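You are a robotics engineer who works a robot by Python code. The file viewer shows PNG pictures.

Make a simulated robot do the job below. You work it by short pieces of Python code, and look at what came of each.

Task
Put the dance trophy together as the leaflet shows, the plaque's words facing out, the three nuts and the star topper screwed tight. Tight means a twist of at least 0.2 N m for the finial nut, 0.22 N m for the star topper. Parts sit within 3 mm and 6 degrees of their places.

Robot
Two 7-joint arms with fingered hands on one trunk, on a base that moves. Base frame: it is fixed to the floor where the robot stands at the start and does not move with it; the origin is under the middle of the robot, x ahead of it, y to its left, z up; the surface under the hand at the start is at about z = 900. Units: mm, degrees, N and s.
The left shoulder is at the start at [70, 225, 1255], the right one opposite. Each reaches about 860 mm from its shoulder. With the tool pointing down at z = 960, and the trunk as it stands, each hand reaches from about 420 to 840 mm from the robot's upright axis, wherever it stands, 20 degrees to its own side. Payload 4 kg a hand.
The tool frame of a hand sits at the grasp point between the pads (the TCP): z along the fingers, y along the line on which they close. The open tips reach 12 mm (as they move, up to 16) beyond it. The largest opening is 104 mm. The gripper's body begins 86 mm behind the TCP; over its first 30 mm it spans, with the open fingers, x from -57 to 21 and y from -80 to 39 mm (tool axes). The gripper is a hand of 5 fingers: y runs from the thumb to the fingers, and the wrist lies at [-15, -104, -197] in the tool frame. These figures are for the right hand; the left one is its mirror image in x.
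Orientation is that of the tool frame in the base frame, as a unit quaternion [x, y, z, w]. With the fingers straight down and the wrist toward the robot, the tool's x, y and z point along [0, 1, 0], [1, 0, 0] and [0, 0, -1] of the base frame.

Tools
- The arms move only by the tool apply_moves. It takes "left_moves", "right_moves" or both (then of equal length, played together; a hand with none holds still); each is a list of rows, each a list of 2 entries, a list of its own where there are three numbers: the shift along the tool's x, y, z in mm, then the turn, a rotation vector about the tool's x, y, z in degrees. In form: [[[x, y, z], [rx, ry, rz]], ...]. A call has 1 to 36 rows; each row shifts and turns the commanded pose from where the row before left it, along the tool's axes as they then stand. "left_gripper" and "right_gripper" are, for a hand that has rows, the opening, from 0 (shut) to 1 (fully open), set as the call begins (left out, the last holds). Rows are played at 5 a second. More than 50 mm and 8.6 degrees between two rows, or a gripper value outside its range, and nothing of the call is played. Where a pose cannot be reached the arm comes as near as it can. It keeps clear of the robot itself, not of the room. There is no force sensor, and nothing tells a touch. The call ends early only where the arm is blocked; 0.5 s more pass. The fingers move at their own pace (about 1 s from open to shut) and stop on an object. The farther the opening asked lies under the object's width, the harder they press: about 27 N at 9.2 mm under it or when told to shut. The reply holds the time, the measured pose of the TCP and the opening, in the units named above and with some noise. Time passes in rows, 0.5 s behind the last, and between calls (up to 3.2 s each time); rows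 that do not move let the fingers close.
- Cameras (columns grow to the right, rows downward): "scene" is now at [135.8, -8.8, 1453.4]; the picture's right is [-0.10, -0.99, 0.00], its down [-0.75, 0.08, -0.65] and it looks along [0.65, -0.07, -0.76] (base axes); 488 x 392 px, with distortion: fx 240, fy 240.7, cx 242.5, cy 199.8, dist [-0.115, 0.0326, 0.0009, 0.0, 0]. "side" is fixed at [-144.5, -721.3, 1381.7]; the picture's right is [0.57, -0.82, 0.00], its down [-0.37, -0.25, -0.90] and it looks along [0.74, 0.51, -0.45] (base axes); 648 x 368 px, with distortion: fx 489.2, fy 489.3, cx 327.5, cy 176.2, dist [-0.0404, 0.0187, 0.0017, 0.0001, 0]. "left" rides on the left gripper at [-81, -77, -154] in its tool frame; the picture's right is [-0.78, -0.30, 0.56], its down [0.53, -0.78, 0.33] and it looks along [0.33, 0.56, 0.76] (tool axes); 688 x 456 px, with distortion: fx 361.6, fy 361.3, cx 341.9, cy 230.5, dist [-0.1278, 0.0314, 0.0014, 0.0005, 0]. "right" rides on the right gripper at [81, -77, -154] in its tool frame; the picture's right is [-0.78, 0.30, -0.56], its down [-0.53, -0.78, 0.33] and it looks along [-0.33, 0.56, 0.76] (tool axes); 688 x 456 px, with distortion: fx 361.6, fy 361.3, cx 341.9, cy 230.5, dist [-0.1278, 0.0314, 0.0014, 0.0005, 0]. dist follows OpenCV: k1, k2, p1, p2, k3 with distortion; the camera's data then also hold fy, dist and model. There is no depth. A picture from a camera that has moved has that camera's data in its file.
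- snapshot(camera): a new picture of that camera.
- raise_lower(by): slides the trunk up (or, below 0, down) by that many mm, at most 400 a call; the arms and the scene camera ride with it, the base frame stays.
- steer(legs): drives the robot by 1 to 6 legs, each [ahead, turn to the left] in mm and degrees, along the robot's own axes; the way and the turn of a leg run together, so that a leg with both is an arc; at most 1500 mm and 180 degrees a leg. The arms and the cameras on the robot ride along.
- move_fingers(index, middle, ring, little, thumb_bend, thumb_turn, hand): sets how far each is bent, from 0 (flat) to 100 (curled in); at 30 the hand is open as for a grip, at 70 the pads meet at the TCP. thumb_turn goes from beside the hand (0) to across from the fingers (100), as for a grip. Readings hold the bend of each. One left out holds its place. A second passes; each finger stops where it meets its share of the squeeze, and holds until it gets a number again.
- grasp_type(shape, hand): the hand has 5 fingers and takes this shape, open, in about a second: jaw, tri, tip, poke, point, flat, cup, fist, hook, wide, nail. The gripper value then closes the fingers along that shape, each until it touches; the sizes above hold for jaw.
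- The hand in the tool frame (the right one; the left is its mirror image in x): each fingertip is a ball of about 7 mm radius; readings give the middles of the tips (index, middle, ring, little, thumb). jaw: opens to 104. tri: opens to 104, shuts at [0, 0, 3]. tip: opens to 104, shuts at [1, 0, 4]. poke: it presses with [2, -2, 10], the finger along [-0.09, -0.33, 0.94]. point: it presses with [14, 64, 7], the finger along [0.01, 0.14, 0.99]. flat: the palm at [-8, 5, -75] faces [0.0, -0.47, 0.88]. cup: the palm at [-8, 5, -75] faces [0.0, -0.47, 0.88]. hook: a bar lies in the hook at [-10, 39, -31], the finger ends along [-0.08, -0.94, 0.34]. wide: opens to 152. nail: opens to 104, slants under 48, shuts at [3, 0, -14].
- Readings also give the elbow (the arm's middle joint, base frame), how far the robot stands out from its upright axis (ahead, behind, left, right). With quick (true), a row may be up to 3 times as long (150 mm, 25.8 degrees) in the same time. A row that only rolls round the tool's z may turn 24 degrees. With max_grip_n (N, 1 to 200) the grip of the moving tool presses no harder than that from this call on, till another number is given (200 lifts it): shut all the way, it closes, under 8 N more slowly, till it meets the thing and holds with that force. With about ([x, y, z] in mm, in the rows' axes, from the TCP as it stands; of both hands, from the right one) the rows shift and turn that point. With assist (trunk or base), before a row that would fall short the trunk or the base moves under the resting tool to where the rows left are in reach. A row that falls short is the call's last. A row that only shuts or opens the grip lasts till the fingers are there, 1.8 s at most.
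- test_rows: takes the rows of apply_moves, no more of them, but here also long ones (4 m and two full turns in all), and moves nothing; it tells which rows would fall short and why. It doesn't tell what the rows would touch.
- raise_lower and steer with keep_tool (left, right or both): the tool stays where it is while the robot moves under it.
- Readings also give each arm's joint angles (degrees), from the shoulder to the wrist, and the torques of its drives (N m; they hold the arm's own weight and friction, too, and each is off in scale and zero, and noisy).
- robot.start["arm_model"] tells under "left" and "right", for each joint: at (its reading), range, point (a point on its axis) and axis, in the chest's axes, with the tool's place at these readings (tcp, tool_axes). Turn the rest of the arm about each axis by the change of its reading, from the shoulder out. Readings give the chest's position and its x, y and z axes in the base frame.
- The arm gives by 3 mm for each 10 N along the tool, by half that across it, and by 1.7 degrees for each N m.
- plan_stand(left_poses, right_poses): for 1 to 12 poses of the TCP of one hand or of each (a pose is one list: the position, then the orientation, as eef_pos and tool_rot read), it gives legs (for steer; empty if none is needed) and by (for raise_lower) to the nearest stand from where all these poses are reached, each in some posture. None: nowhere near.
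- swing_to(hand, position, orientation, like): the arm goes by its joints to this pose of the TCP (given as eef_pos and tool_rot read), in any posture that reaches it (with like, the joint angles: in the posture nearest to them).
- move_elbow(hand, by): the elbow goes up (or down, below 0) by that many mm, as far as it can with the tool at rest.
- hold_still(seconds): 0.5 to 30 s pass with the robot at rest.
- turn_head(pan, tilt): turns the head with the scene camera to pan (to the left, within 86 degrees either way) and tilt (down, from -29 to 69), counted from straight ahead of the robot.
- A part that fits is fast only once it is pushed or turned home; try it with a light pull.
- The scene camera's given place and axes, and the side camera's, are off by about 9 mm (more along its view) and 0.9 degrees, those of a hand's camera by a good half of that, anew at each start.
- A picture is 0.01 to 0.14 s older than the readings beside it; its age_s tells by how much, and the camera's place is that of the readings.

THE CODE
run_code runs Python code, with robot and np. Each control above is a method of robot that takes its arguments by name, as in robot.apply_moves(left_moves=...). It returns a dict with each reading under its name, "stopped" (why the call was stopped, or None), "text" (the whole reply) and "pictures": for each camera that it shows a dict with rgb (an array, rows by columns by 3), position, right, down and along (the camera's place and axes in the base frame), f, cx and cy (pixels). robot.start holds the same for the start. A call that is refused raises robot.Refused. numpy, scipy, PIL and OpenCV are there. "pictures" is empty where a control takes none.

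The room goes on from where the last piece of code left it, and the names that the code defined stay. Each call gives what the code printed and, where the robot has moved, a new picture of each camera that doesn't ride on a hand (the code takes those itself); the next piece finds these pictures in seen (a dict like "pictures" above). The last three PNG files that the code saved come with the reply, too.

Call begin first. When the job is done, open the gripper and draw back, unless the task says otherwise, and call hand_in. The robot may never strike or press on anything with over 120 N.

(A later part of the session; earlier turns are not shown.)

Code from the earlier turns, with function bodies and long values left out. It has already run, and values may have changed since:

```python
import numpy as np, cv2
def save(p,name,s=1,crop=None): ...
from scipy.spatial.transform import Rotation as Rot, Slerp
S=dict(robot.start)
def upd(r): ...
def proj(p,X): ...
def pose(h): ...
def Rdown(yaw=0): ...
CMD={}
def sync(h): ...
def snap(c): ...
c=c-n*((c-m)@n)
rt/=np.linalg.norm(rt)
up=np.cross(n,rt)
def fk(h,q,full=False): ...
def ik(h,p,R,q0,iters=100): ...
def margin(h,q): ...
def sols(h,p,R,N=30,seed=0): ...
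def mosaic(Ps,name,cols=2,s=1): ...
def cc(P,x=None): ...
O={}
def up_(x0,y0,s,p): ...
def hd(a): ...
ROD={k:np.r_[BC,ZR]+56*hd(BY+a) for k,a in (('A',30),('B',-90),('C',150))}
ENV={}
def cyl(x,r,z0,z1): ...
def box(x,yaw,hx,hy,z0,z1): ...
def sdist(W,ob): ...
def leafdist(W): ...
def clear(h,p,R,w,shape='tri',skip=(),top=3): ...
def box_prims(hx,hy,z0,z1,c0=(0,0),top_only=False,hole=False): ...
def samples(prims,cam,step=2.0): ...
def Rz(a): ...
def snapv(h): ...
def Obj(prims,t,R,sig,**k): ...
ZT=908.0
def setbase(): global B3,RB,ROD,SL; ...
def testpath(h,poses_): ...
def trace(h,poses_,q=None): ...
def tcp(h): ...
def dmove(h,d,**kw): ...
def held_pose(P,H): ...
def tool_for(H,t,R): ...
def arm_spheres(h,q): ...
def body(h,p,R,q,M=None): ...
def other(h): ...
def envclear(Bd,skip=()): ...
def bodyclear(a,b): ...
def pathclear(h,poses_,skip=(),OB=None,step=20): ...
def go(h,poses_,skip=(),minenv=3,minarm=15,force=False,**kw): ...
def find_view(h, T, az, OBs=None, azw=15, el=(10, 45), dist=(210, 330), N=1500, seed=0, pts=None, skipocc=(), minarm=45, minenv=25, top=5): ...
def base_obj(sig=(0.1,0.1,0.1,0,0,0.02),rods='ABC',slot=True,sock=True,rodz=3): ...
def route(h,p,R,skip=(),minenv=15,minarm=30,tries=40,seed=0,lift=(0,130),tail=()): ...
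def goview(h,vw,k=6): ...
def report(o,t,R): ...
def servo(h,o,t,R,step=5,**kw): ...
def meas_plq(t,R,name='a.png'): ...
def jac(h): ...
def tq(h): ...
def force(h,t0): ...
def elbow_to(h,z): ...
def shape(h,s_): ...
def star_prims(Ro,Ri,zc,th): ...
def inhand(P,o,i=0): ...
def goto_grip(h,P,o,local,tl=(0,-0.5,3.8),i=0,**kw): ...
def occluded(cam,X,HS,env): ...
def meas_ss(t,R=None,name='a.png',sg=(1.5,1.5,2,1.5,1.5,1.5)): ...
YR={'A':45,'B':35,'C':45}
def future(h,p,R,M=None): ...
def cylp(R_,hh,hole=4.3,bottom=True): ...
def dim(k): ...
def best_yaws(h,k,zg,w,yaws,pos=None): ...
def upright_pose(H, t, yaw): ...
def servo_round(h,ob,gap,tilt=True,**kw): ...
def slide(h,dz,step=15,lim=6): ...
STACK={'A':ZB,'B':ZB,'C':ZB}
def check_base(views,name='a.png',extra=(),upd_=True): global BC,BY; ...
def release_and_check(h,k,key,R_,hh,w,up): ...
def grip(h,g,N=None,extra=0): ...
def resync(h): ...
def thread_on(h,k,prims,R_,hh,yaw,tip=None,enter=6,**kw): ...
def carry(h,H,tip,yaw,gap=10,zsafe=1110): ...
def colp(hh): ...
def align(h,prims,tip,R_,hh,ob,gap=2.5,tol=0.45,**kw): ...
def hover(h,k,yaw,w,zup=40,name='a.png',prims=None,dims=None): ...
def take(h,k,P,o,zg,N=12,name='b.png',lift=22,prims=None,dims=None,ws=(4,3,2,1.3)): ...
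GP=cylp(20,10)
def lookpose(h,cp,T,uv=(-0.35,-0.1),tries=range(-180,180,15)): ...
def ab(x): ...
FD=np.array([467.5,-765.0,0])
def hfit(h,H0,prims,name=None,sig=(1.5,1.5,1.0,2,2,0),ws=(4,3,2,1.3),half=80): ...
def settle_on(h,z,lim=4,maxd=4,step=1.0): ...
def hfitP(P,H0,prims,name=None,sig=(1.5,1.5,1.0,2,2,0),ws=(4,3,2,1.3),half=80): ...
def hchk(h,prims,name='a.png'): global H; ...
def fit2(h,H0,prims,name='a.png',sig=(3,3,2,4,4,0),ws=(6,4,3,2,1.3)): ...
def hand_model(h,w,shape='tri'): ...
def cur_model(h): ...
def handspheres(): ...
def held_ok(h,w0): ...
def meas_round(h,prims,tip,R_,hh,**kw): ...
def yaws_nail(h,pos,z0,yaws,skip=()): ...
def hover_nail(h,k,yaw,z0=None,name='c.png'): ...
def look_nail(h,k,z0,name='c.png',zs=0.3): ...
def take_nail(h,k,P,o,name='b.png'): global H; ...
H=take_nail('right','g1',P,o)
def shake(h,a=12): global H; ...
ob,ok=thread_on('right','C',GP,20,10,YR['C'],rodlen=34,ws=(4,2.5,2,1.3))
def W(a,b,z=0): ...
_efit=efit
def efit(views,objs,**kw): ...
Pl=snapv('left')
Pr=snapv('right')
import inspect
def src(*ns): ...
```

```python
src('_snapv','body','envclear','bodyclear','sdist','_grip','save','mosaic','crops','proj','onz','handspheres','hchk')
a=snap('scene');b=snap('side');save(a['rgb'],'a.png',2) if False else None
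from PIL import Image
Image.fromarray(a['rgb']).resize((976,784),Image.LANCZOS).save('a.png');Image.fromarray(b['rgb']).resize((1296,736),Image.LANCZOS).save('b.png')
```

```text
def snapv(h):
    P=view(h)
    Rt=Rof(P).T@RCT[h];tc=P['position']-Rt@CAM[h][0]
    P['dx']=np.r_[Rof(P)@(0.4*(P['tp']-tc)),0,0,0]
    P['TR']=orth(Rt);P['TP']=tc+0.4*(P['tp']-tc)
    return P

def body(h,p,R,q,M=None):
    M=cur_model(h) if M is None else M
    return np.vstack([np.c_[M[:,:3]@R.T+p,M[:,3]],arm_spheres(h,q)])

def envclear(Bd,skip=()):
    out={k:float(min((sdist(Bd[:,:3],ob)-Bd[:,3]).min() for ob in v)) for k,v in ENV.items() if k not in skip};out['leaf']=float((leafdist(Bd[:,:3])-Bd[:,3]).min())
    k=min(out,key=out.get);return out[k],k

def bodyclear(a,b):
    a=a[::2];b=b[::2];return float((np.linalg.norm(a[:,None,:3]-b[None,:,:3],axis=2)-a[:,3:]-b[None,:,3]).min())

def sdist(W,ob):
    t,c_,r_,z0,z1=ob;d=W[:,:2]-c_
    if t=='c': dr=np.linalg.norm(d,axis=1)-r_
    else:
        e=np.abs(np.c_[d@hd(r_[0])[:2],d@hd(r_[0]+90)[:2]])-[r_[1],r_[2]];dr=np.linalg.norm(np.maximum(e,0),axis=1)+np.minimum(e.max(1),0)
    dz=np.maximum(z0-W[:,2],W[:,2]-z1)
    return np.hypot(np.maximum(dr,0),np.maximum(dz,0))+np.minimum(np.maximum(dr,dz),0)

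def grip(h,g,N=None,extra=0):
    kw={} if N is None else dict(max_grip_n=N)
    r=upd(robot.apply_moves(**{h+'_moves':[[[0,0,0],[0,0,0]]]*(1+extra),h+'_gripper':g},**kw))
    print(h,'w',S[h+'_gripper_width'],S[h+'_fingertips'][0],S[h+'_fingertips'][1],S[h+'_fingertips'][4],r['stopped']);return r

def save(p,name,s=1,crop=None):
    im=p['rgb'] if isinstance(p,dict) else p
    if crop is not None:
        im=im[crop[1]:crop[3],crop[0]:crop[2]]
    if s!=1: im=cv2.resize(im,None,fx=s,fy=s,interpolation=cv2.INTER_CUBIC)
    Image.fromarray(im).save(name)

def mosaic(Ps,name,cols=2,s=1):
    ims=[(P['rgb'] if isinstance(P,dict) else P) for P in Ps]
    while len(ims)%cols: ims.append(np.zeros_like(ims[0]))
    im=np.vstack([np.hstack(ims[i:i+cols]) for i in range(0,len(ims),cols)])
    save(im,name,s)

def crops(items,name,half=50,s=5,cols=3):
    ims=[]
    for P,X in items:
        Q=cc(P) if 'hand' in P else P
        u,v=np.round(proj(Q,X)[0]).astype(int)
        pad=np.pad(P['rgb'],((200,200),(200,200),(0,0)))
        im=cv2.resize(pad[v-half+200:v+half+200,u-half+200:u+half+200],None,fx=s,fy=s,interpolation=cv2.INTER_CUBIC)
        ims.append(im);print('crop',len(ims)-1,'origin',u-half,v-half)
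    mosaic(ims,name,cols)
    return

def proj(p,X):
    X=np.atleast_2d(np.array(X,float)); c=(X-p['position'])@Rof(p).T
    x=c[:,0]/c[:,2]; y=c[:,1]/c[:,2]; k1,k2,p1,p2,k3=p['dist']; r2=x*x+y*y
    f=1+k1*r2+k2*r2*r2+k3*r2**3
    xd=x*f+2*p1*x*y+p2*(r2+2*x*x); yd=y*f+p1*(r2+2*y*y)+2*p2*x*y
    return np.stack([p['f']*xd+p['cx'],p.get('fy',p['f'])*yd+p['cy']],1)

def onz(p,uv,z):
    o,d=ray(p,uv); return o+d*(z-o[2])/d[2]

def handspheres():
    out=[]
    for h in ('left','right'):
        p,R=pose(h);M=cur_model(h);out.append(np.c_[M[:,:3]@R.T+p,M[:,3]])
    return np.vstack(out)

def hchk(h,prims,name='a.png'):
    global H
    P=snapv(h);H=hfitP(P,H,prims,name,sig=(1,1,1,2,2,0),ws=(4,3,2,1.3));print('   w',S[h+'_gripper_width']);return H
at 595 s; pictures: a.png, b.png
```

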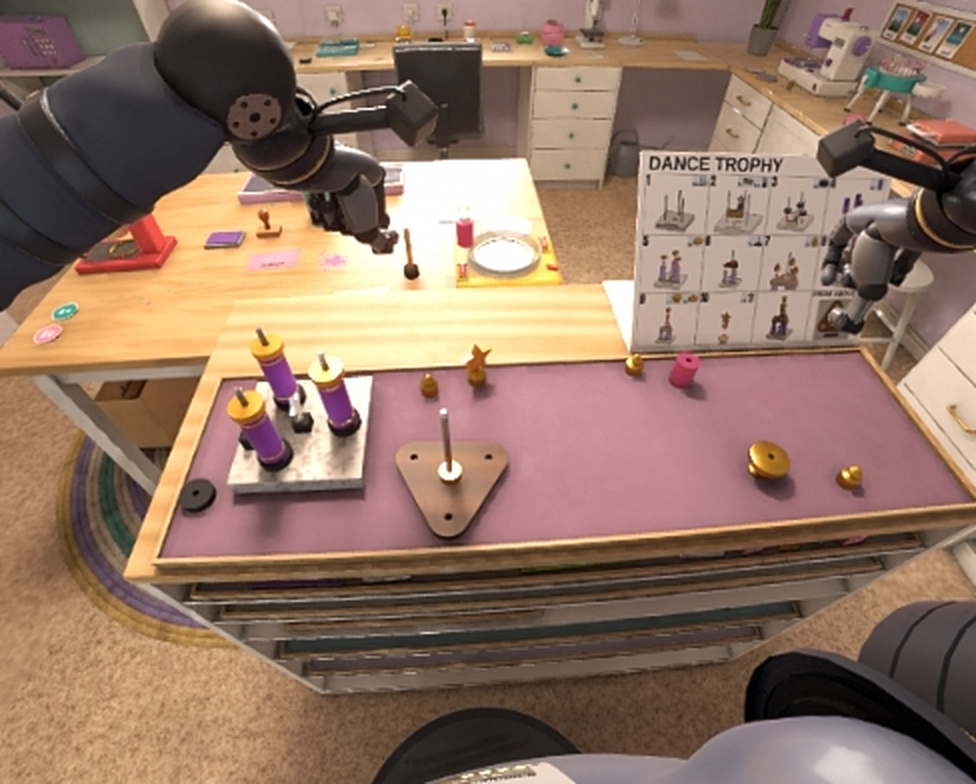

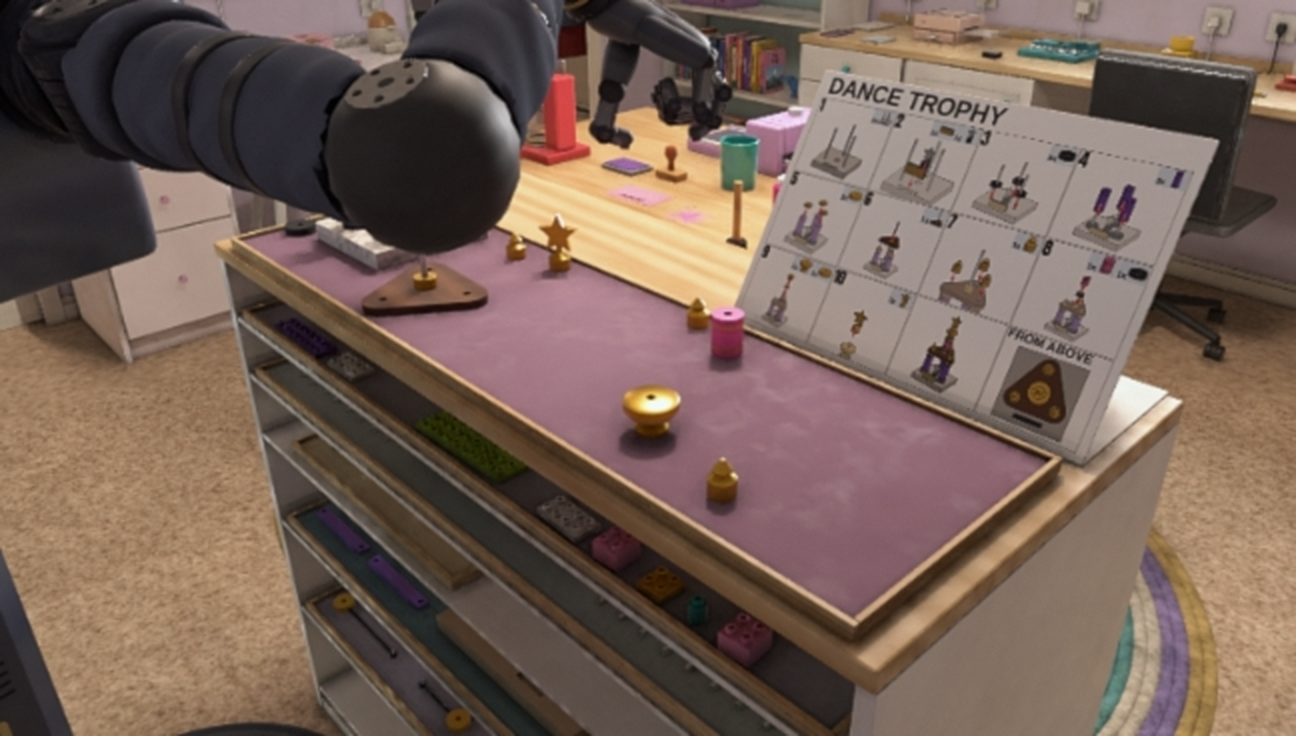

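```python
upd(robot.turn_head(pan=-86,tilt=15));a=snap('scene');upd(robot.turn_head(pan=-86,tilt=55));b=snap('scene')
print(proj(a,[-144.5,-721.3,1381.7]),proj(b,[-144.5,-721.3,0]),proj(b,[467.5,-765,0]))
mosaic([a,b],'a.png',2,s=1.6)
```

```text
[[357.45 176.35]] [[298.99 222.87]] [[211.93 212.68]]
at 598 s; pictures: scene, side, a.png
```

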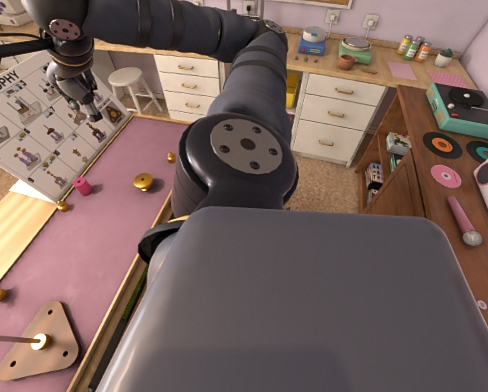

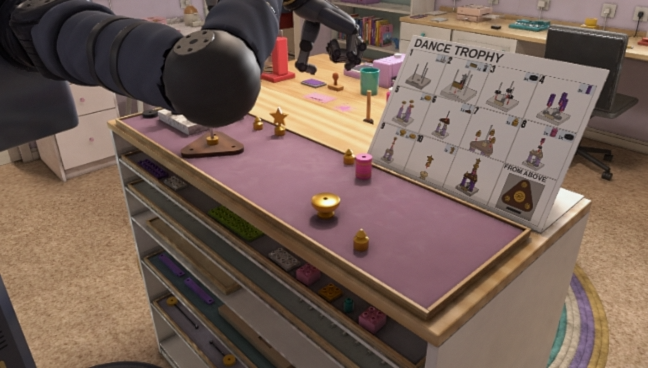

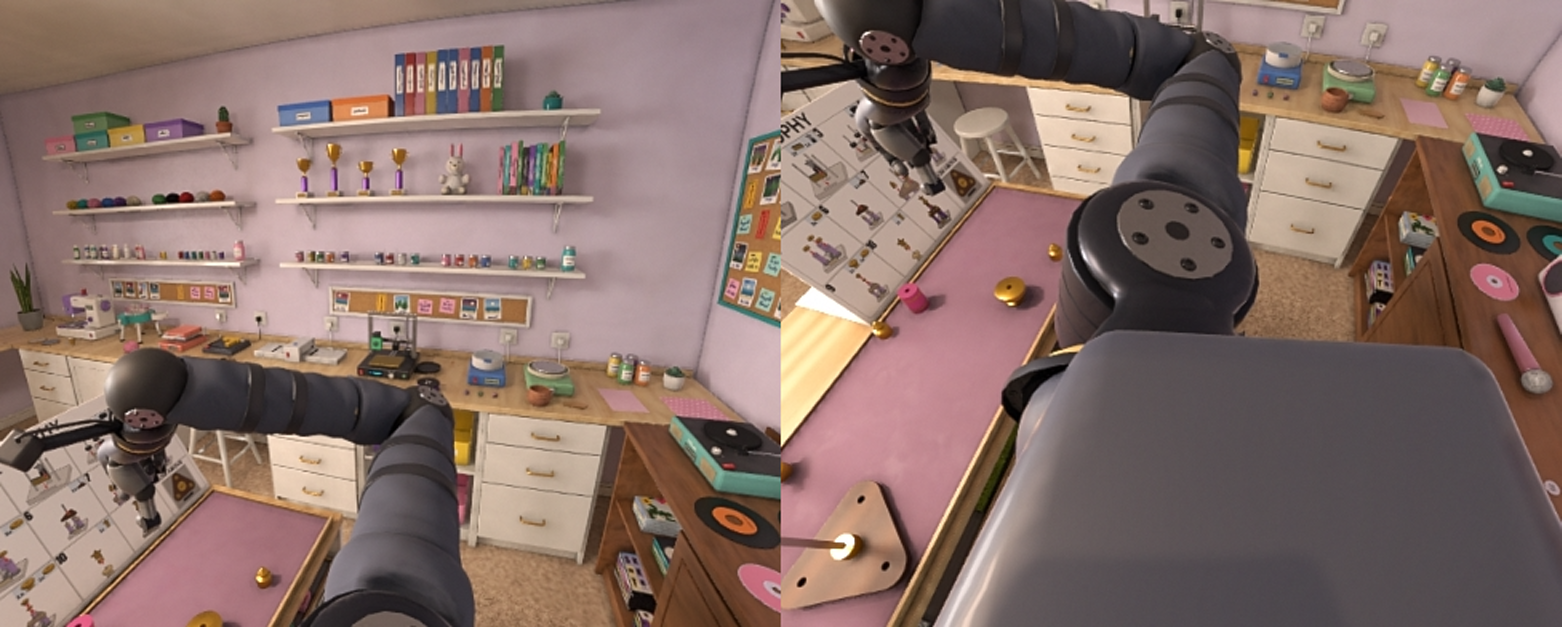

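```python
upd(robot.turn_head(pan=-15,tilt=50))
def allbody():
    return np.vstack([body(h,*pose(h),S[h+'_joint angles']) for h in ('left','right')])
def sweep(legs,Bd=None,skip=('floor',),dz=0):
    x,y,th=S['robot x, y, heading'];Bd=allbody() if Bd is None else Bd
    L=(Bd[:,:3]-[x,y,0])@Rz(th)+[0,0,dz];worst=(1e9,'');wb=(1e9,'')
    for d,tn in legs:
        N=int(abs(d)/25+abs(tn)/3)+1
        for i in range(N):
            th+=tn/N/2;x+=d/N*np.cos(np.radians(th));y+=d/N*np.sin(np.radians(th));th+=tn/N/2
            B2=np.c_[L@Rz(th).T+[x,y,0],Bd[:,3]];worst=min(worst,envclear(B2,skip))
            wb=min(wb,envclear(np.array([[x,y,150,285.]]),skip))
        print('leg',d,tn,'->',round(x),round(y),round(th,1),'ab',np.round(np.array([x,y,0])@hd(-11.5)),np.round(np.array([x,y,0])@hd(78.5)),worst,wb)
print(Rz(30))
sweep([(0,76.6),(-1020,0)])
```

```text
[[ 0.87 -0.5   0.  ]
 [ 0.5   0.87  0.  ]
 [ 0.    0.    1.  ]]
Traceback (most recent call last):
  File "code101", line 16, in <module>
    sweep([(0,76.6),(-1020,0)])
    ~~~~~^^^^^^^^^^^^^^^^^^^^^^
  File "code101", line 12, in sweep
    B2=np.c_[L@Rz(th).T+[x,y,0],Bd[:,3]];worst=min(worst,envclear(B2,skip))
                                                         ~~~~~~~~^^^^^^^^^
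  File "code37", line 20, in envclear
    out={k:float(min((sdist(Bd[:,:3],ob)-Bd[:,3]).min() for ob in v)) for k,v in ENV.items() if k not in skip};out['leaf']=float((leafdist(Bd[:,:3])-Bd[:,3]).min())
                                                                                                                                  ~~~~~~~~^^^^^^^^^^
  File "code31", line 32, in leafdist
    d=W-c;e=np.abs(np.c_[d@rt,d@up,d@n])-[215,155,3];return np.linalg.norm(np.maximum(e,0),axis=1)
                                   ~^~
numpy._core._exceptions._UFuncNoLoopError: ufunc 'matmul' did not contain a loop with signature matching types (dtype('float64'), dtype('<U5')) -> None
at 600 s; pictures: scene, side
```

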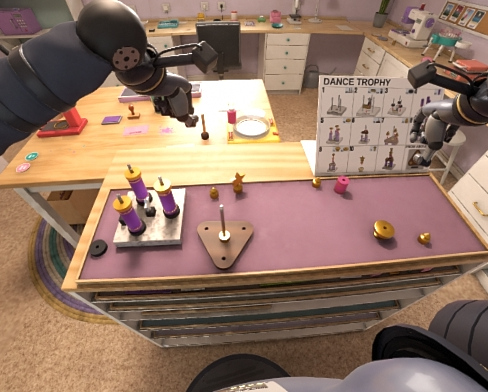

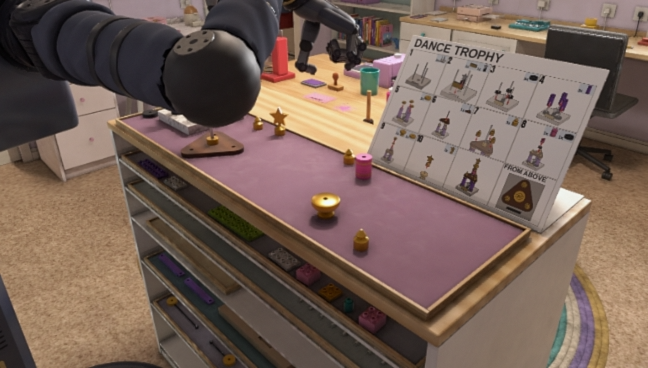

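```python
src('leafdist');print(c,rt,up)
LEAF=(np.array(c,float).copy(),np.array(rt,float).copy(),np.array(up,float).copy(),np.cross(rt,up))
print(LEAF)
def leafdist(Wp):
    c_,r_,u_,n_=LEAF;d=Wp-c_;e=np.abs(np.c_[d@r_,d@u_,d@n_])-[215,155,3];return np.linalg.norm(np.maximum(e,0),axis=1)
P=seen['side'];c_,r_,u_,n_=LEAF
print(proj(P,[c_+sx*215*r_+sy*155*u_ for sx in(-1,1) for sy in (-1,1)]))
sweep([(0,76.6),(-1020,0)])
```

```text
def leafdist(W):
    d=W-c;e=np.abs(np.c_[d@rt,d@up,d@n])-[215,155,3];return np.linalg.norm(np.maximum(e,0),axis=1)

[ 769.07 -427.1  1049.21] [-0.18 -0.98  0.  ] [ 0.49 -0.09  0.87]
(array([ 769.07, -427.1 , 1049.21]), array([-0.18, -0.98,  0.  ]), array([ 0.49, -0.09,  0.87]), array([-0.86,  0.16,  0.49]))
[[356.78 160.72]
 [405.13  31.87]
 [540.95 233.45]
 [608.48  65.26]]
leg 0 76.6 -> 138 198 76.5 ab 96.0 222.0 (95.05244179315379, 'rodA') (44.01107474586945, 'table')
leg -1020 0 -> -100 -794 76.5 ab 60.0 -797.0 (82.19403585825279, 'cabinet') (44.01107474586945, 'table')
at 600 s; pictures: none, as the robot has not moved
```

```python
r=upd(robot.steer(legs=[[0,76.6]]));print(r['stopped'],S['robot x, y, heading'],S['stands out'],pose('left')[0],pose('right')[0])
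upd(robot.turn_head(pan=-60,tilt=50))
```

```text
None [136.1, 194.4, 76.3] [602.0, 270.0, 382.0, 622.0] [ 291.7  726.4 1171.4] [ 671.5  465.3 1157.2]
at 605 s; pictures: scene, side
```

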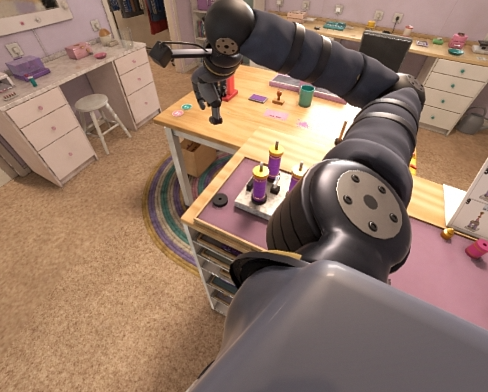

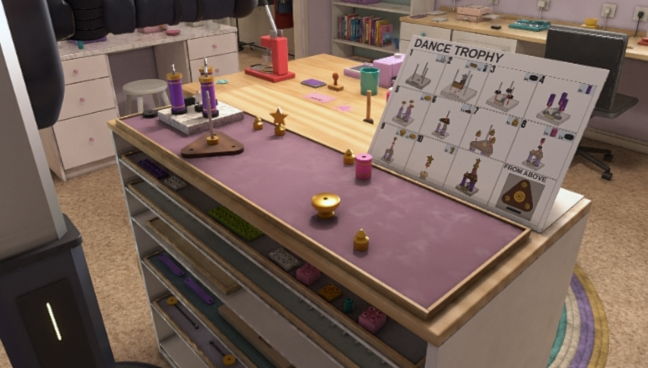

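```python
sync('left');sync('right');sweep([(-1020,0)])
r=upd(robot.steer(legs=[[-500,0]]));print(r['stopped'],S['robot x, y, heading'],S['stands out'],pose('left')[0],pose('right')[0])
sync('left');sync('right');sweep([(-520,0)])
```

```text
leg -1020 0 -> -107 -796 76.2 ab 54.0 -802.0 (73.55820685818293, 'cabinet') (46.387774844081605, 'table')
None [18.9, -297.2, 76.7] [599.0, 270.0, 383.0, 621.0] [ 173.9  231.4 1171.7] [ 553.4  -29.3 1158.5]
leg -520 0 -> -101 -803 76.7 ab 61.0 -807.0 (79.4297856939703, 'cabinet') (63.00506319866702, 'table')
at 608 s; pictures: scene, side
```

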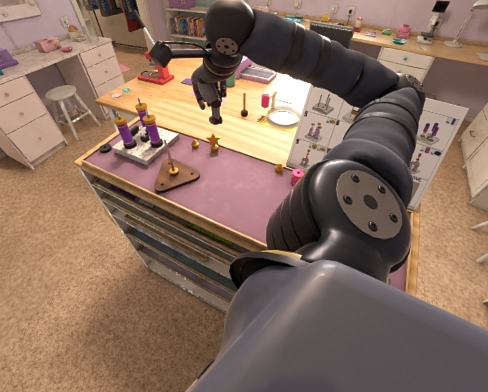

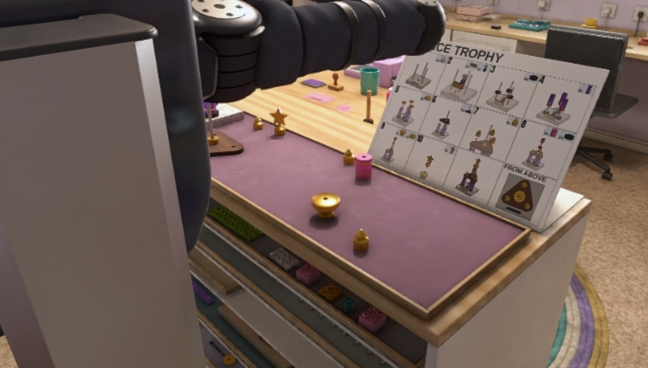

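```python
r=upd(robot.steer(legs=[[-510,0]]));print(r['stopped'],S['robot x, y, heading'],S['stands out'],pose('left')[0],pose('right')[0])
sync('left');sync('right');sweep([(0,0)])
upd(robot.turn_head(pan=-55,tilt=65));a_=snap('scene');print(proj(a_,FD));save(a_,'a.png',2)
for h in('left','right'): print(S[h+'_joint angles'],S[h+'_elbow'])
```

```text
None [-101.6, -793.2, 76.8] [603.0, 270.0, 383.0, 621.0] [  53.5 -261.7 1169.2] [ 433.3 -521.6 1156.6]
leg 0 0 -> -102 -793 76.8 ab 59.0 -798.0 (78.49850429245748, 'cabinet') (148.57829559024447, 'cabinet')
[[278.4  232.22]]
[91.1, 19.1, -71.1, 97.5, 64.1, -85.8, 50.4] [-318.1, -341.3, 1265.7]
[107.5, 98.6, -83.7, 130.0, 69.9, -93.6, 61.2] [450.0, -880.8, 1246.3]
at 613 s; pictures: scene, side, a.png
```

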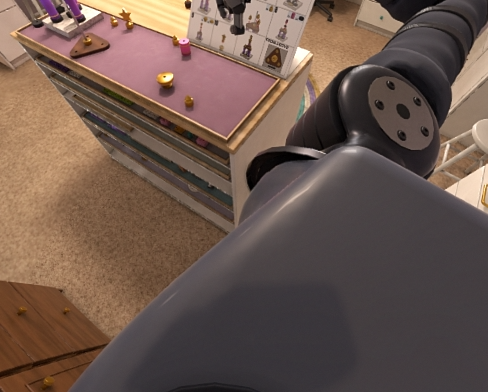

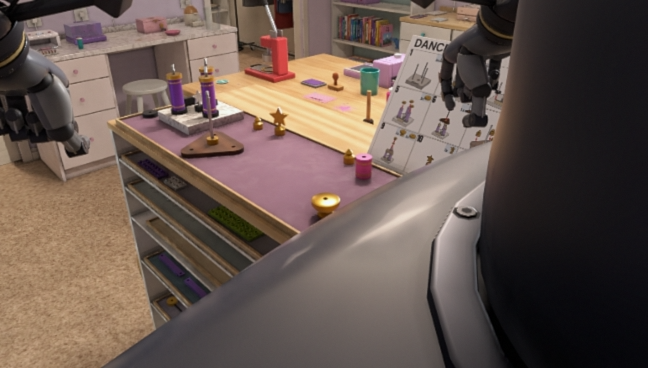

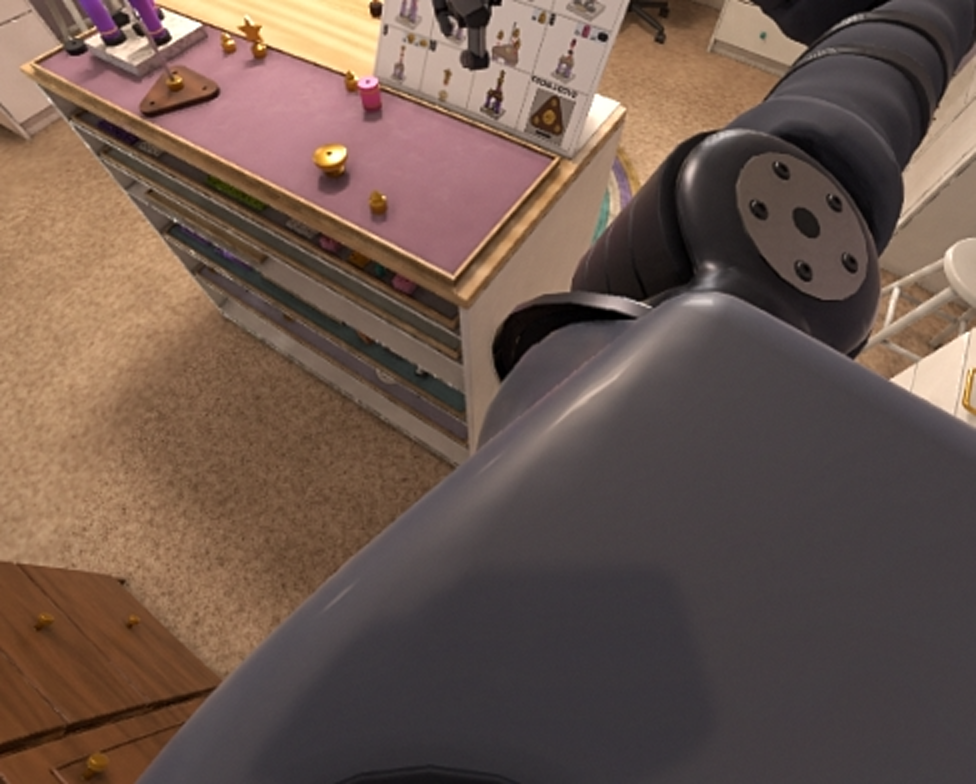

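```python
FD=np.array(FD,float);print(FD,S['trunk travel left (down, up)'],S['chest position'])
q0=np.array(S['right_joint angles'])
for yaw in (-25,-11,5,20,35):
    R=Rdown(yaw);q=q0.copy();res=[]
    p0,R0_=CMD['right']
    for t in np.linspace(0,1,8)[1:]:
        q,ok=ik('right',p0+(np.r_[FD[:2],1157]-p0)*t,Slerp([0,1],Rot.from_matrix([R0_,R]))(t).as_matrix(),q)
    for z in (1157,1050,950,850,740):
        p=np.r_[FD[:2],z];q,ok=ik('right',p,R,q);Bd=body('right',p,R,q)
        res.append((z,ok,round(margin('right',q).min()),envclear(Bd)))
    B2=Bd.copy();B2[:,2]-=500
    print(yaw,[(z,ok,m,round(e[0]),e[1]) for z,ok,m,e in res],np.round(q),np.round(fk('right',q,True)[2][3]),envclear(B2))
    print('   ',testpath('right',[(np.r_[FD[:2],1157],R),(np.r_[FD[:2],735],R)]))
Bl=body('left',*pose('left'),S['left_joint angles'])
for dz in (200,400,600,750):
    B2=Bl.copy();B2[:,2]-=dz;print(dz,envclear(B2),(B2[:,2]-B2[:,3]).min())
```

```text
[ 467.5 -765.     0. ] [-749.0, 191.0] [-100.3, -794.6, 1254.1]
-25 [(1157, True, 0, 277, 'leaf'), (1050, False, 0, 207, 'table'), (950, True, 4, 149, 'table'), (850, True, 10, 100, 'table'), (740, False, 0, 38, 'table')] [  71.   84. -147.  111.   25.  -63.  172.] [ 461. -820. 1224.] (38.410481261052155, 'table')
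    every row is in reach
-11 [(1157, True, 0, 267, 'leaf'), (1050, False, 0, 215, 'table'), (950, True, 3, 162, 'table'), (850, True, 3, 110, 'table'), (740, False, 0, 56, 'table')] [ 123.  147. -147.  112.   19.  -64.   85.] [  268. -1034.  1091.] (56.16542868080535, 'table')
    right hand would fall short: row 4, 5 (row 4: joint 4 at its end (1 is at the shoulder); short by 94.0 mm and 0.0 degrees; another posture of the arm reaches the last pose; with assist the robot looks for a place from which the rows are in reach) [3, 6]
5 [(1157, True, 3, 260, 'leaf'), (1050, False, 0, 206, 'table'), (950, True, 3, 149, 'table'), (850, True, 6, 127, 'table'), (740, False, 0, 83, 'table')] [ 119.  147. -147.  111.   20.  -52.   72.] [  266. -1044.  1106.] (82.51148584152406, 'table')
    right hand would fall short: row 3, 4 (row 3: joint 4 at its end (1 is at the shoulder); short by 92.0 mm and 0.0 degrees; another posture of the arm reaches the last pose; with assist the robot looks for a place from which the rows are in reach) [2, 5]
20 [(1157, True, 5, 258, 'leaf'), (1050, False, 0, 198, 'table'), (950, True, 0, 137, 'table'), (850, True, 3, 113, 'table'), (740, False, 0, 111, 'table')] [ 117.  147. -147.  110.   23.  -40.   57.] [  264. -1050.  1116.] (111.33085659622088, 'table')
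    right hand would fall short: row 3, 4, 5 (row 3: joint 2, 4, 6 at its end (1 is at the shoulder); short by 79.0 mm and 0.0 degrees; another posture of the arm reaches the last pose; with assist the robot looks for a place from which the rows are in reach) [2, 5]
35 [(1157, True, 5, 260, 'leaf'), (1050, False, 0, 191, 'table'), (950, True, 1, 128, 'table'), (850, True, 3, 101, 'table'), (740, False, 0, 101, 'table')] [ 116.  147. -147.  107.   32.  -30.   37.] [  263. -1053.  1122.] (100.62215940638316, 'table')
    right hand would fall short: row 3, 4, 5 (row 3: joint 2, 6 at its end (1 is at the shoulder); short by 85.0 mm and 0.0 degrees; another posture of the arm reaches the last pose; with assist the robot looks for a place from which the rows are in reach) [2, 5]
200 (78.28023920555614, 'cabinet') 981.7983190321143
400 (78.28023920555614, 'cabinet') 781.7983190321143
600 (78.28023920555614, 'cabinet') 581.7983190321143
750 (78.28023920555614, 'cabinet') 431.79831903211425
at 613 s; pictures: scene, side
```

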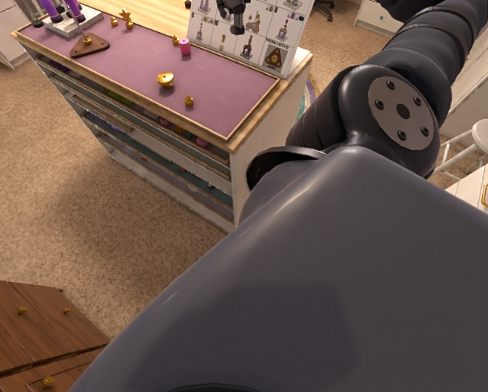

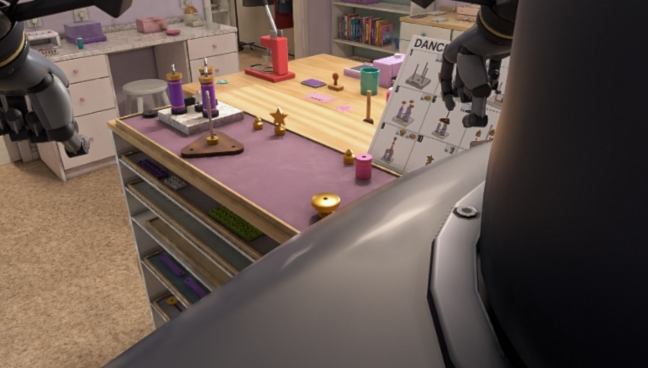

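```python
for yaw in (-11,5,20):
    R=Rdown(yaw);ss=sols('right',np.r_[FD[:2],745],R,N=25)
    print(yaw,[(list(np.round(q).astype(int)),round(margin('right',q).min())) for q in ss[:2]],np.round(fk('right',ss[0],True)[2][3]))
    for mid in ((620,-800),(680,-780),(600,-720)):
        ps=[(np.r_[mid,1157],R),(np.r_[mid,800],R),(np.r_[FD[:2],745],R)]
        pc=pathclear('right',ps);print('  ',mid,pc['ik'],pc['env'],pc['arm'],pc['mg'],np.round(pc['q']),testpath('right',ps)[:60])
```

```text
-11 [([np.int64(-31), np.int64(-1), np.int64(45), np.int64(113), np.int64(-8), np.int64(-65), np.int64(53)], 22), ([np.int64(-29), np.int64(-3), np.int64(47), np.int64(113), np.int64(-9), np.int64(-65), np.int64(50)], 20)] [ 104. -932.  963.]
   (620, -800) False (56.2, 'table') 276 0 [ 123.  147. -147.  113.   18.  -65.   86.] every row is in reach
   (680, -780) False (48.0, 'table') 277 0 [ 123.  147. -147.  113.   18.  -65.   86.] every row is in reach
   (600, -720) True (27.0, 'table') 275 0 [  68.   87. -147.  113.   10.  -62.  169.] every row is in reach
5 [([np.int64(-29), np.int64(-6), np.int64(53), np.int64(113), np.int64(4), np.int64(-56), np.int64(26)], 17), ([np.int64(42), np.int64(-8), np.int64(124), np.int64(113), np.int64(3), np.int64(-62), np.int64(-64)], 15)] [  83. -919.  959.]
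   (620, -800) False (82.5, 'table') 277 0 [ 119.  147. -147.  112.   19.  -52.   73.] every row is in reach
   (680, -780) False (71.6, 'table') 279 0 [ 119.  147. -147.  112.   19.  -52.   73.] every row is in reach
   (600, -720) False (43.2, 'table') 277 0 [ 119.  147. -147.  112.   19.  -52.   73.] every row is in reach
20 [([np.int64(-29), np.int64(-6), np.int64(58), np.int64(111), np.int64(20), np.int64(-53), np.int64(2)], 17), ([np.int64(-27), np.int64(-7), np.int64(59), np.int64(111), np.int64(20), np.int64(-54), np.int64(-1)], 16)] [  83. -921.  960.]
   (620, -800) False (111.3, 'table') 279 0 [ 116.  147. -147.  111.   22.  -41.   59.] right hand would fall short: row 8 (row 8: joint 2, 3 at its
   (680, -780) False (85.2, 'table') 281 0 [ 116.  147. -147.  111.   22.  -41.   59.] right hand would fall short: row 8 (row 8: joint 2, 3 at its
   (600, -720) False (42.3, 'table') 280 0 [ 116.  147. -147.  111.   22.  -41.   59.] every row is in reach
at 613 s; pictures: scene, side
```

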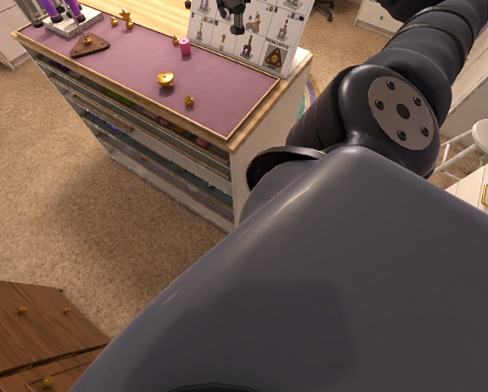

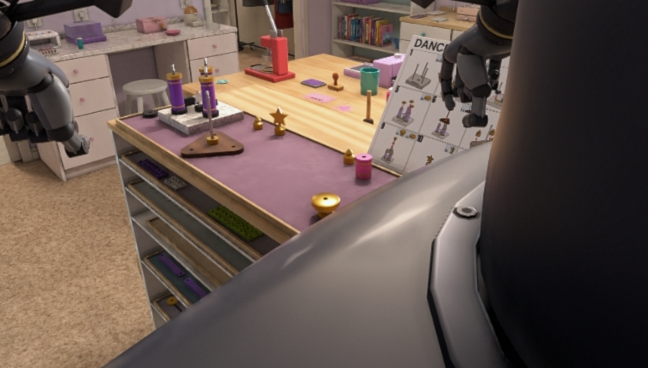

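```python
import copy
S0={k:copy.deepcopy(S[k]) for k in ('chest position','chest axes')}
x0,y0,th0=S['robot x, y, heading']
def setstand(x,y,th,z):
    S['chest position']=[x,y,z];S['chest axes']=Rz(th).T.tolist()
try:
  for back,turn in ((0,0),(140,0),(140,-15),(70,-15)):
    xy=np.array([x0,y0])-back*hd(th0)[:2];setstand(*xy,th0+turn,1254)
    for yaw in (-11,15):
        R=Rdown(yaw);p=np.r_[FD[:2],745];ss=sols('right',p,R,N=40,seed=1);seenq=[]
        print('back',back,'turn',turn,'yaw',yaw)
        for q in ss:
            el=fk('right',q,True)[2][3];rad=np.linalg.norm(el[:2]-xy)
            if rad<380 or any(np.abs(q-q2).max()<60 for q2 in seenq): continue
            seenq.append(q);print('    ',np.round(q),round(margin('right',q).min()),np.round(el),round(rad),np.round(envclear(body('right',p,R,q))[0]))
            if len(seenq)>2: break
finally: S.update(copy.deepcopy(S0))
```

```text
back 0 turn 0 yaw -11
     [-50.  25.  26. 113.  -2. -68.  90.] 16 [  229. -1019.  1050.] 400 56.0
     [ 59.   2. 138. 113.  -1. -50. -73.] 9 [ 223. -515. 1073.] 428 56.0
     [-43.  87. -33. 113.   9. -63. 163.] 9 [ 452. -858. 1223.] 558 56.0
back 0 turn 0 yaw 15
     [ 50.   4. 135. 112.   2. -71. -89.] 12 [ 224. -548. 1033.] 407 76.0
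     [-54.  21.  32. 112.   6. -46.  60.] 12 [  201. -1037.  1063.] 389 101.0
     [  35.   91. -120.  112.  -16.  -55.  163.] 9 [ 455. -853. 1238.] 559 101.0
back 140 turn 0 yaw -11
     [-13.  73. -34. 102.  22. -72. 132.] 40 [ 404. -991. 1145.] 541 56.0
     [  47.   79. -106.  102.   28.  -66.  148.] 24 [ 426. -930. 1194.] 560 56.0
     [ 67.  -7. 129. 102. -20. -28. -53.] 16 [ 148. -616. 1116.] 421 56.0
back 140 turn 0 yaw 15
     [-23.  80. -33. 104.   9. -54. 126.] 40 [ 413. -998. 1183.] 551 101.0
     [  54.   83. -118.  104.    9.  -52.  140.] 29 [ 428. -948. 1213.] 561 101.0
     [ 56.  -9. 120. 104.  -8. -52. -70.] 14 [ 131. -647. 1060.] 387 101.0
back 140 turn -15 yaw -11
     [ 44.  62. -89.  95.  27. -75. 130.] 40 [  403. -1003.  1132.] 542 56.0
     [ -2.  33. -10.  95.  -5. -84.  87.] 31 [  259. -1051.   976.] 411 56.0
     [  34.   62.  -74.   95. -156.   77.  -55.] 8 [  393. -1018.  1112.] 534 56.0
back 140 turn -15 yaw 15
     [ -4.  54. -26.  99.   8. -63.  86.] 45 [  331. -1094.  1053.] 493 101.0
     [ 47.  69. -97.  99.  16. -57. 118.] 45 [  409. -1027.  1157.] 552 101.0
     [ 72. -16. 130.  99.  -9. -39. -90.] 7 [ 175. -673. 1143.] 402 101.0
back 70 turn -15 yaw -11
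     [ 25.  70. -74. 104.  20. -75. 132.] 40 [ 410. -996. 1138.] 544 56.0
     [-17.  36.  -3. 104.  -3. -81.  88.] 34 [  258. -1048.   993.] 420 56.0
     [ 77. -12. 140. 104.   1. -27. -88.] 7 [ 214. -604. 1166.] 420 56.0
back 70 turn -15 yaw 15
     [-25.  46.  -2. 106.   4. -60.  75.] 38 [  285. -1089.  1038.] 462 101.0
     [  50.   76. -109.  106.    7.  -56.  129.] 38 [ 426. -992. 1186.] 559 101.0
at 613 s; pictures: none, as the robot has not moved
```

```python
sweep([(-110,0),(0,-10)])
r=upd(robot.steer(legs=[[-110,0],[0,-10]]));print(r['stopped'],S['robot x, y, heading'],S['stands out'],pose('left')[0],pose('right')[0])
resync('left');resync('right')
R=Rdown(8)
for mid in ((600,-780),(560,-770)):
    ps=[(np.r_[mid,1150],R),(np.r_[mid,800],R),(np.r_[FD[:2],745],R)]
    pc=pathclear('right',ps);print('  ',mid,pc['ik'],pc['env'],pc['arm'],pc['mg'],np.round(pc['q']),testpath('right',ps)[:60])
P=snapv('right');save(P,'a.png',1.5);print(proj(cc(P),FD))
```

```text
leg -110 0 -> -127 -900 76.8 ab 55.0 -907.0 (75.01695235619394, 'cabinet') (117.61435001530037, 'shelf')
leg 0 -10 -> -127 -900 66.8 ab 55.0 -907.0 (75.01695235619394, 'cabinet') (117.61435001530037, 'shelf')
None [-126.4, -900.3, 66.4] [602.0, 270.0, 384.0, 621.0] [ 117.9 -403.8 1170.4] [ 447.3 -727.1 1156.5]
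   (600, -780) True (85.7, 'table') 278 16 [  67.   73. -128.  104.   15.  -58.  139.] every row is in reach
   (560, -770) True (84.9, 'table') 277 16 [  68.   72. -129.  104.   15.  -58.  139.] every row is in reach
[[148.99 367.57]]
at 615 s; pictures: scene, side, a.png
```

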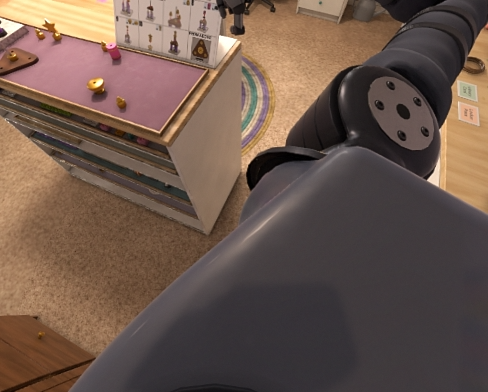

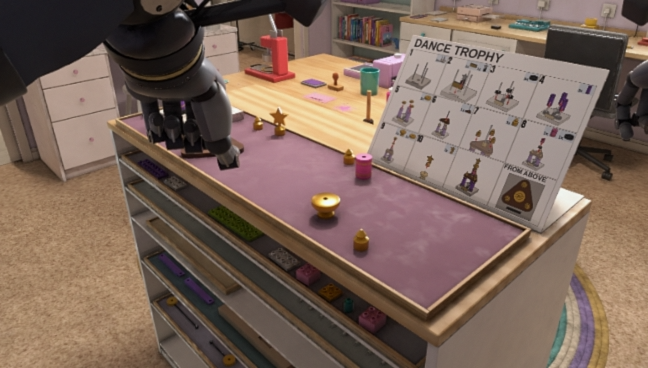

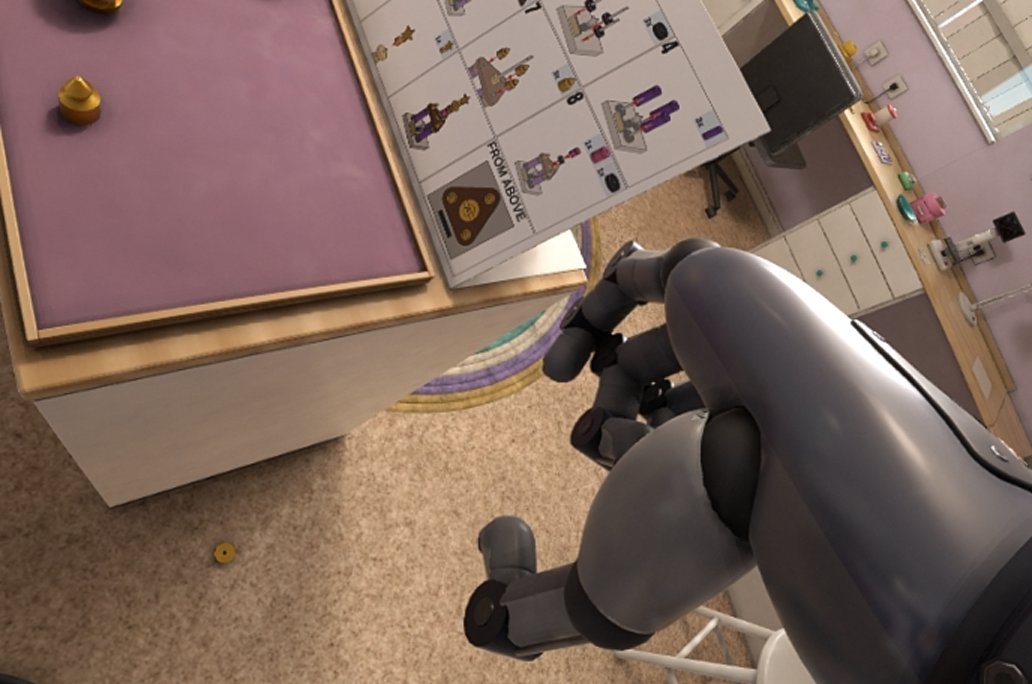

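```python
R=Rdown(8)
go('right',[(np.r_[560,-775,1150],R),(np.r_[560,-775,850],R),(np.r_[FD[:2],810],R)],pad=1)
print(S['right_joint angles'],S['right_elbow'],S['chest position'],S['trunk travel left (down, up)'])
sync('left')
for dz in (0,-200,-400,-600,-740): sweep([(0,0)],dz=dz,skip=())
P=snapv('right');save(P,'a.png',1.5);print(proj(cc(P),FD))
```

```text
path (106.1, 'table') 277 right at [ 467.5 -764.3  809.4] err [ 0.   0.7 -0.6] [ 0.17 -0.15  0.19] w 49.6 t 620.8
[66.0, 83.3, -115.6, 114.8, 19.6, -63.8, 126.0] [430.6, -1006.8, 1220.3] [-126.8, -901.2, 1252.0] [-748.0, 192.0]
leg 0 0 -> -126 -900 66.4 ab 56.0 -907.0 (105.94487164513603, 'table') (-135.0, 'floor')
leg 0 0 -> -126 -900 66.4 ab 56.0 -907.0 (88.25229619288268, 'table') (-135.0, 'floor')
leg 0 0 -> -126 -900 66.4 ab 56.0 -907.0 (88.25229619288268, 'table') (-135.0, 'floor')
leg 0 0 -> -126 -900 66.4 ab 56.0 -907.0 (88.25229619288268, 'table') (-135.0, 'floor')
leg 0 0 -> -126 -900 66.4 ab 56.0 -907.0 (75.3030235916707, 'floor') (-135.0, 'floor')
[[148.77 361.03]]
at 621 s; pictures: scene, side, a.png
```

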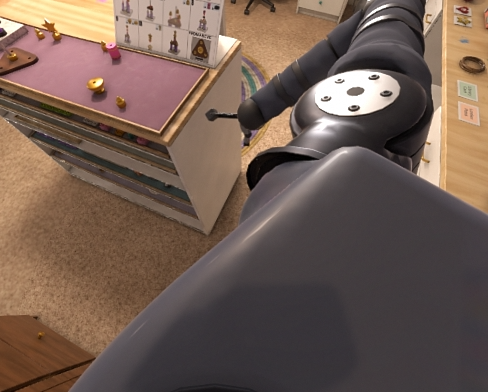

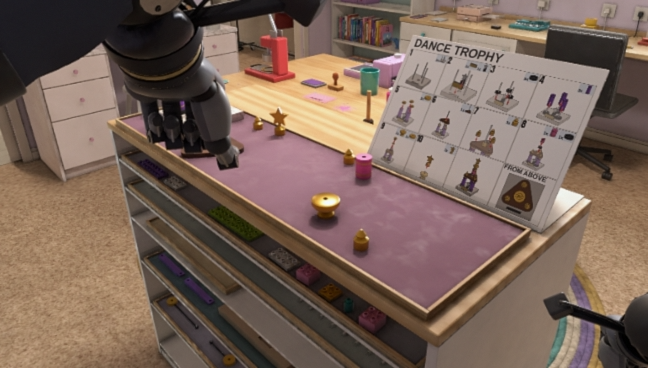

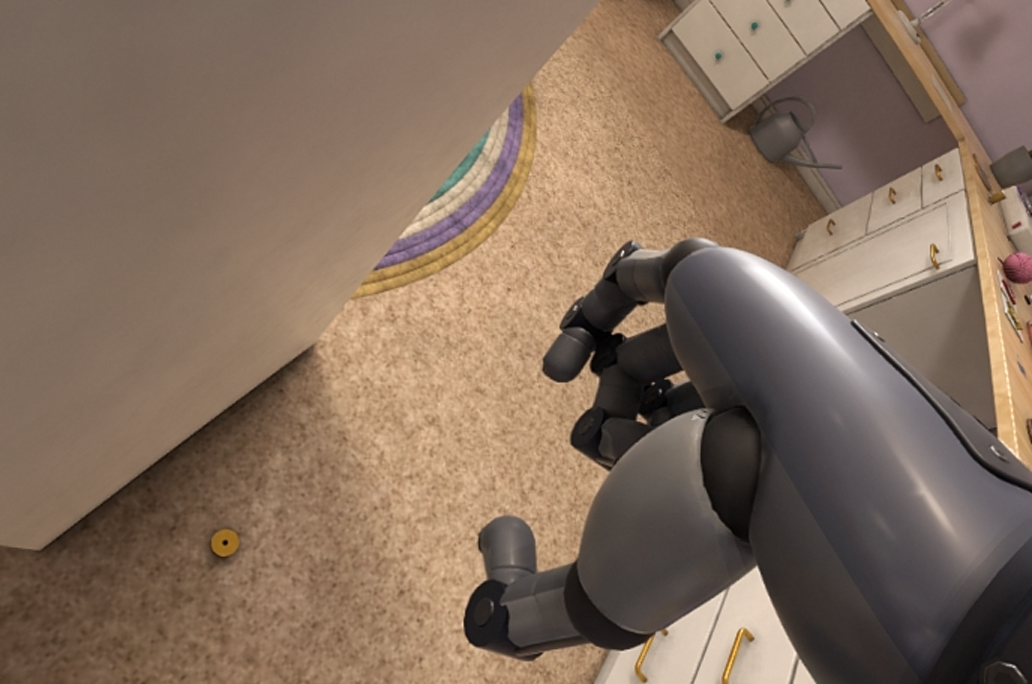

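```python
r=upd(robot.raise_lower(by=-380));print(r['stopped'],pose('left')[0],pose('right')[0],S['trunk travel left (down, up)'],S['right_joint angles'])
sync('left');sync('right')
P1=snapv('right');print(proj(cc(P1),FD));P2=snapv('left');mosaic([P1,P2],'a.png',2)
```

```text
None [ 117.9 -404.9  791.9] [ 466.7 -765.2  430.9] [-368.0, 572.0] [70.3, 83.4, -120.0, 115.1, 19.8, -63.6, 126.2]
[[178.93 352.18]]
at 626 s; pictures: scene, side, a.png
```

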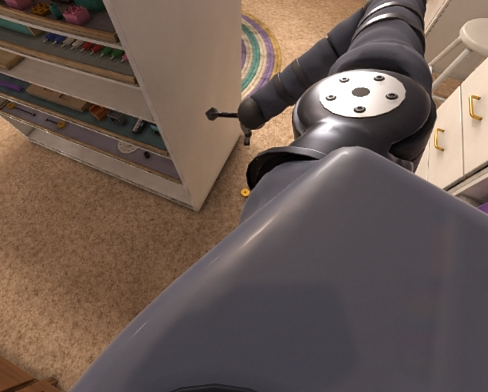

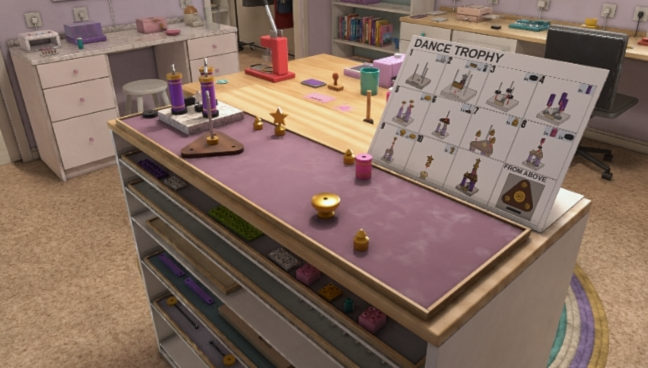

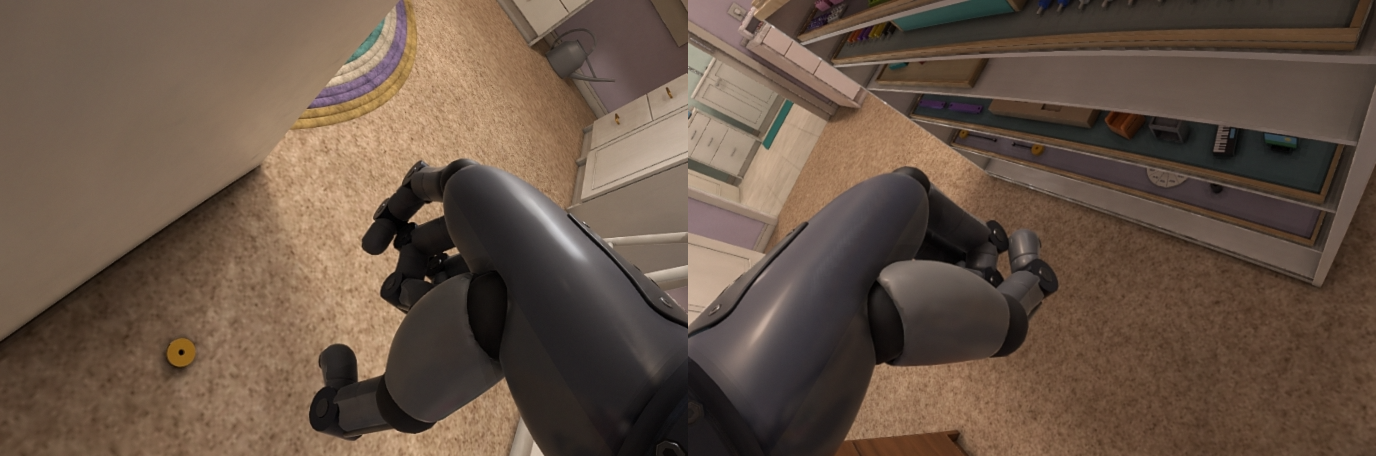

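```python
r=upd(robot.raise_lower(by=-310));print(r['stopped'],pose('left')[0],pose('right')[0],S['trunk travel left (down, up)'],S['right_joint angles'])
upd(robot.hold_still(seconds=0.6))
resync('left');resync('right')
P3=snapv('right');print(proj(cc(P3),FD))
O['g3']=np.r_[FD[:2],10.];ENV['g3']=[('c',FD[:2].copy(),20,0,10)]
o=efit([P1,P3],[Obj(cylp(20,10,bottom=False),np.r_[FD[:2],0],np.eye(3),[5,5,5,0,0,0],self=['g3'],name='g3')],ws=(8,5,3,2,1.3),name='a.png',s=3,crop=(np.r_[FD[:2],10],80))
print(o[0]['t'])
```

```text
None [ 117.3 -404.3  480.2] [ 466.8 -765.7  121.8] [-58.0, 882.0] [68.3, 83.4, -117.9, 115.0, 19.8, -63.7, 126.0]
[[256.07 327.9 ]]
cams [[-0.12, -0.16, 0.02], [0.12, 0.18, -0.02]]
g3 t [ 467.81 -766.27   -0.4 ] d [ 0.31 -1.27 -0.4   0.    0.   -0.  ] sd [0.44 0.43 0.78 0.   0.   0.  ] inl [(0, 92, 92), (1, 92, 92)]
[ 467.81 -766.27   -0.4 ]
at 631 s; pictures: scene, side, a.png
```

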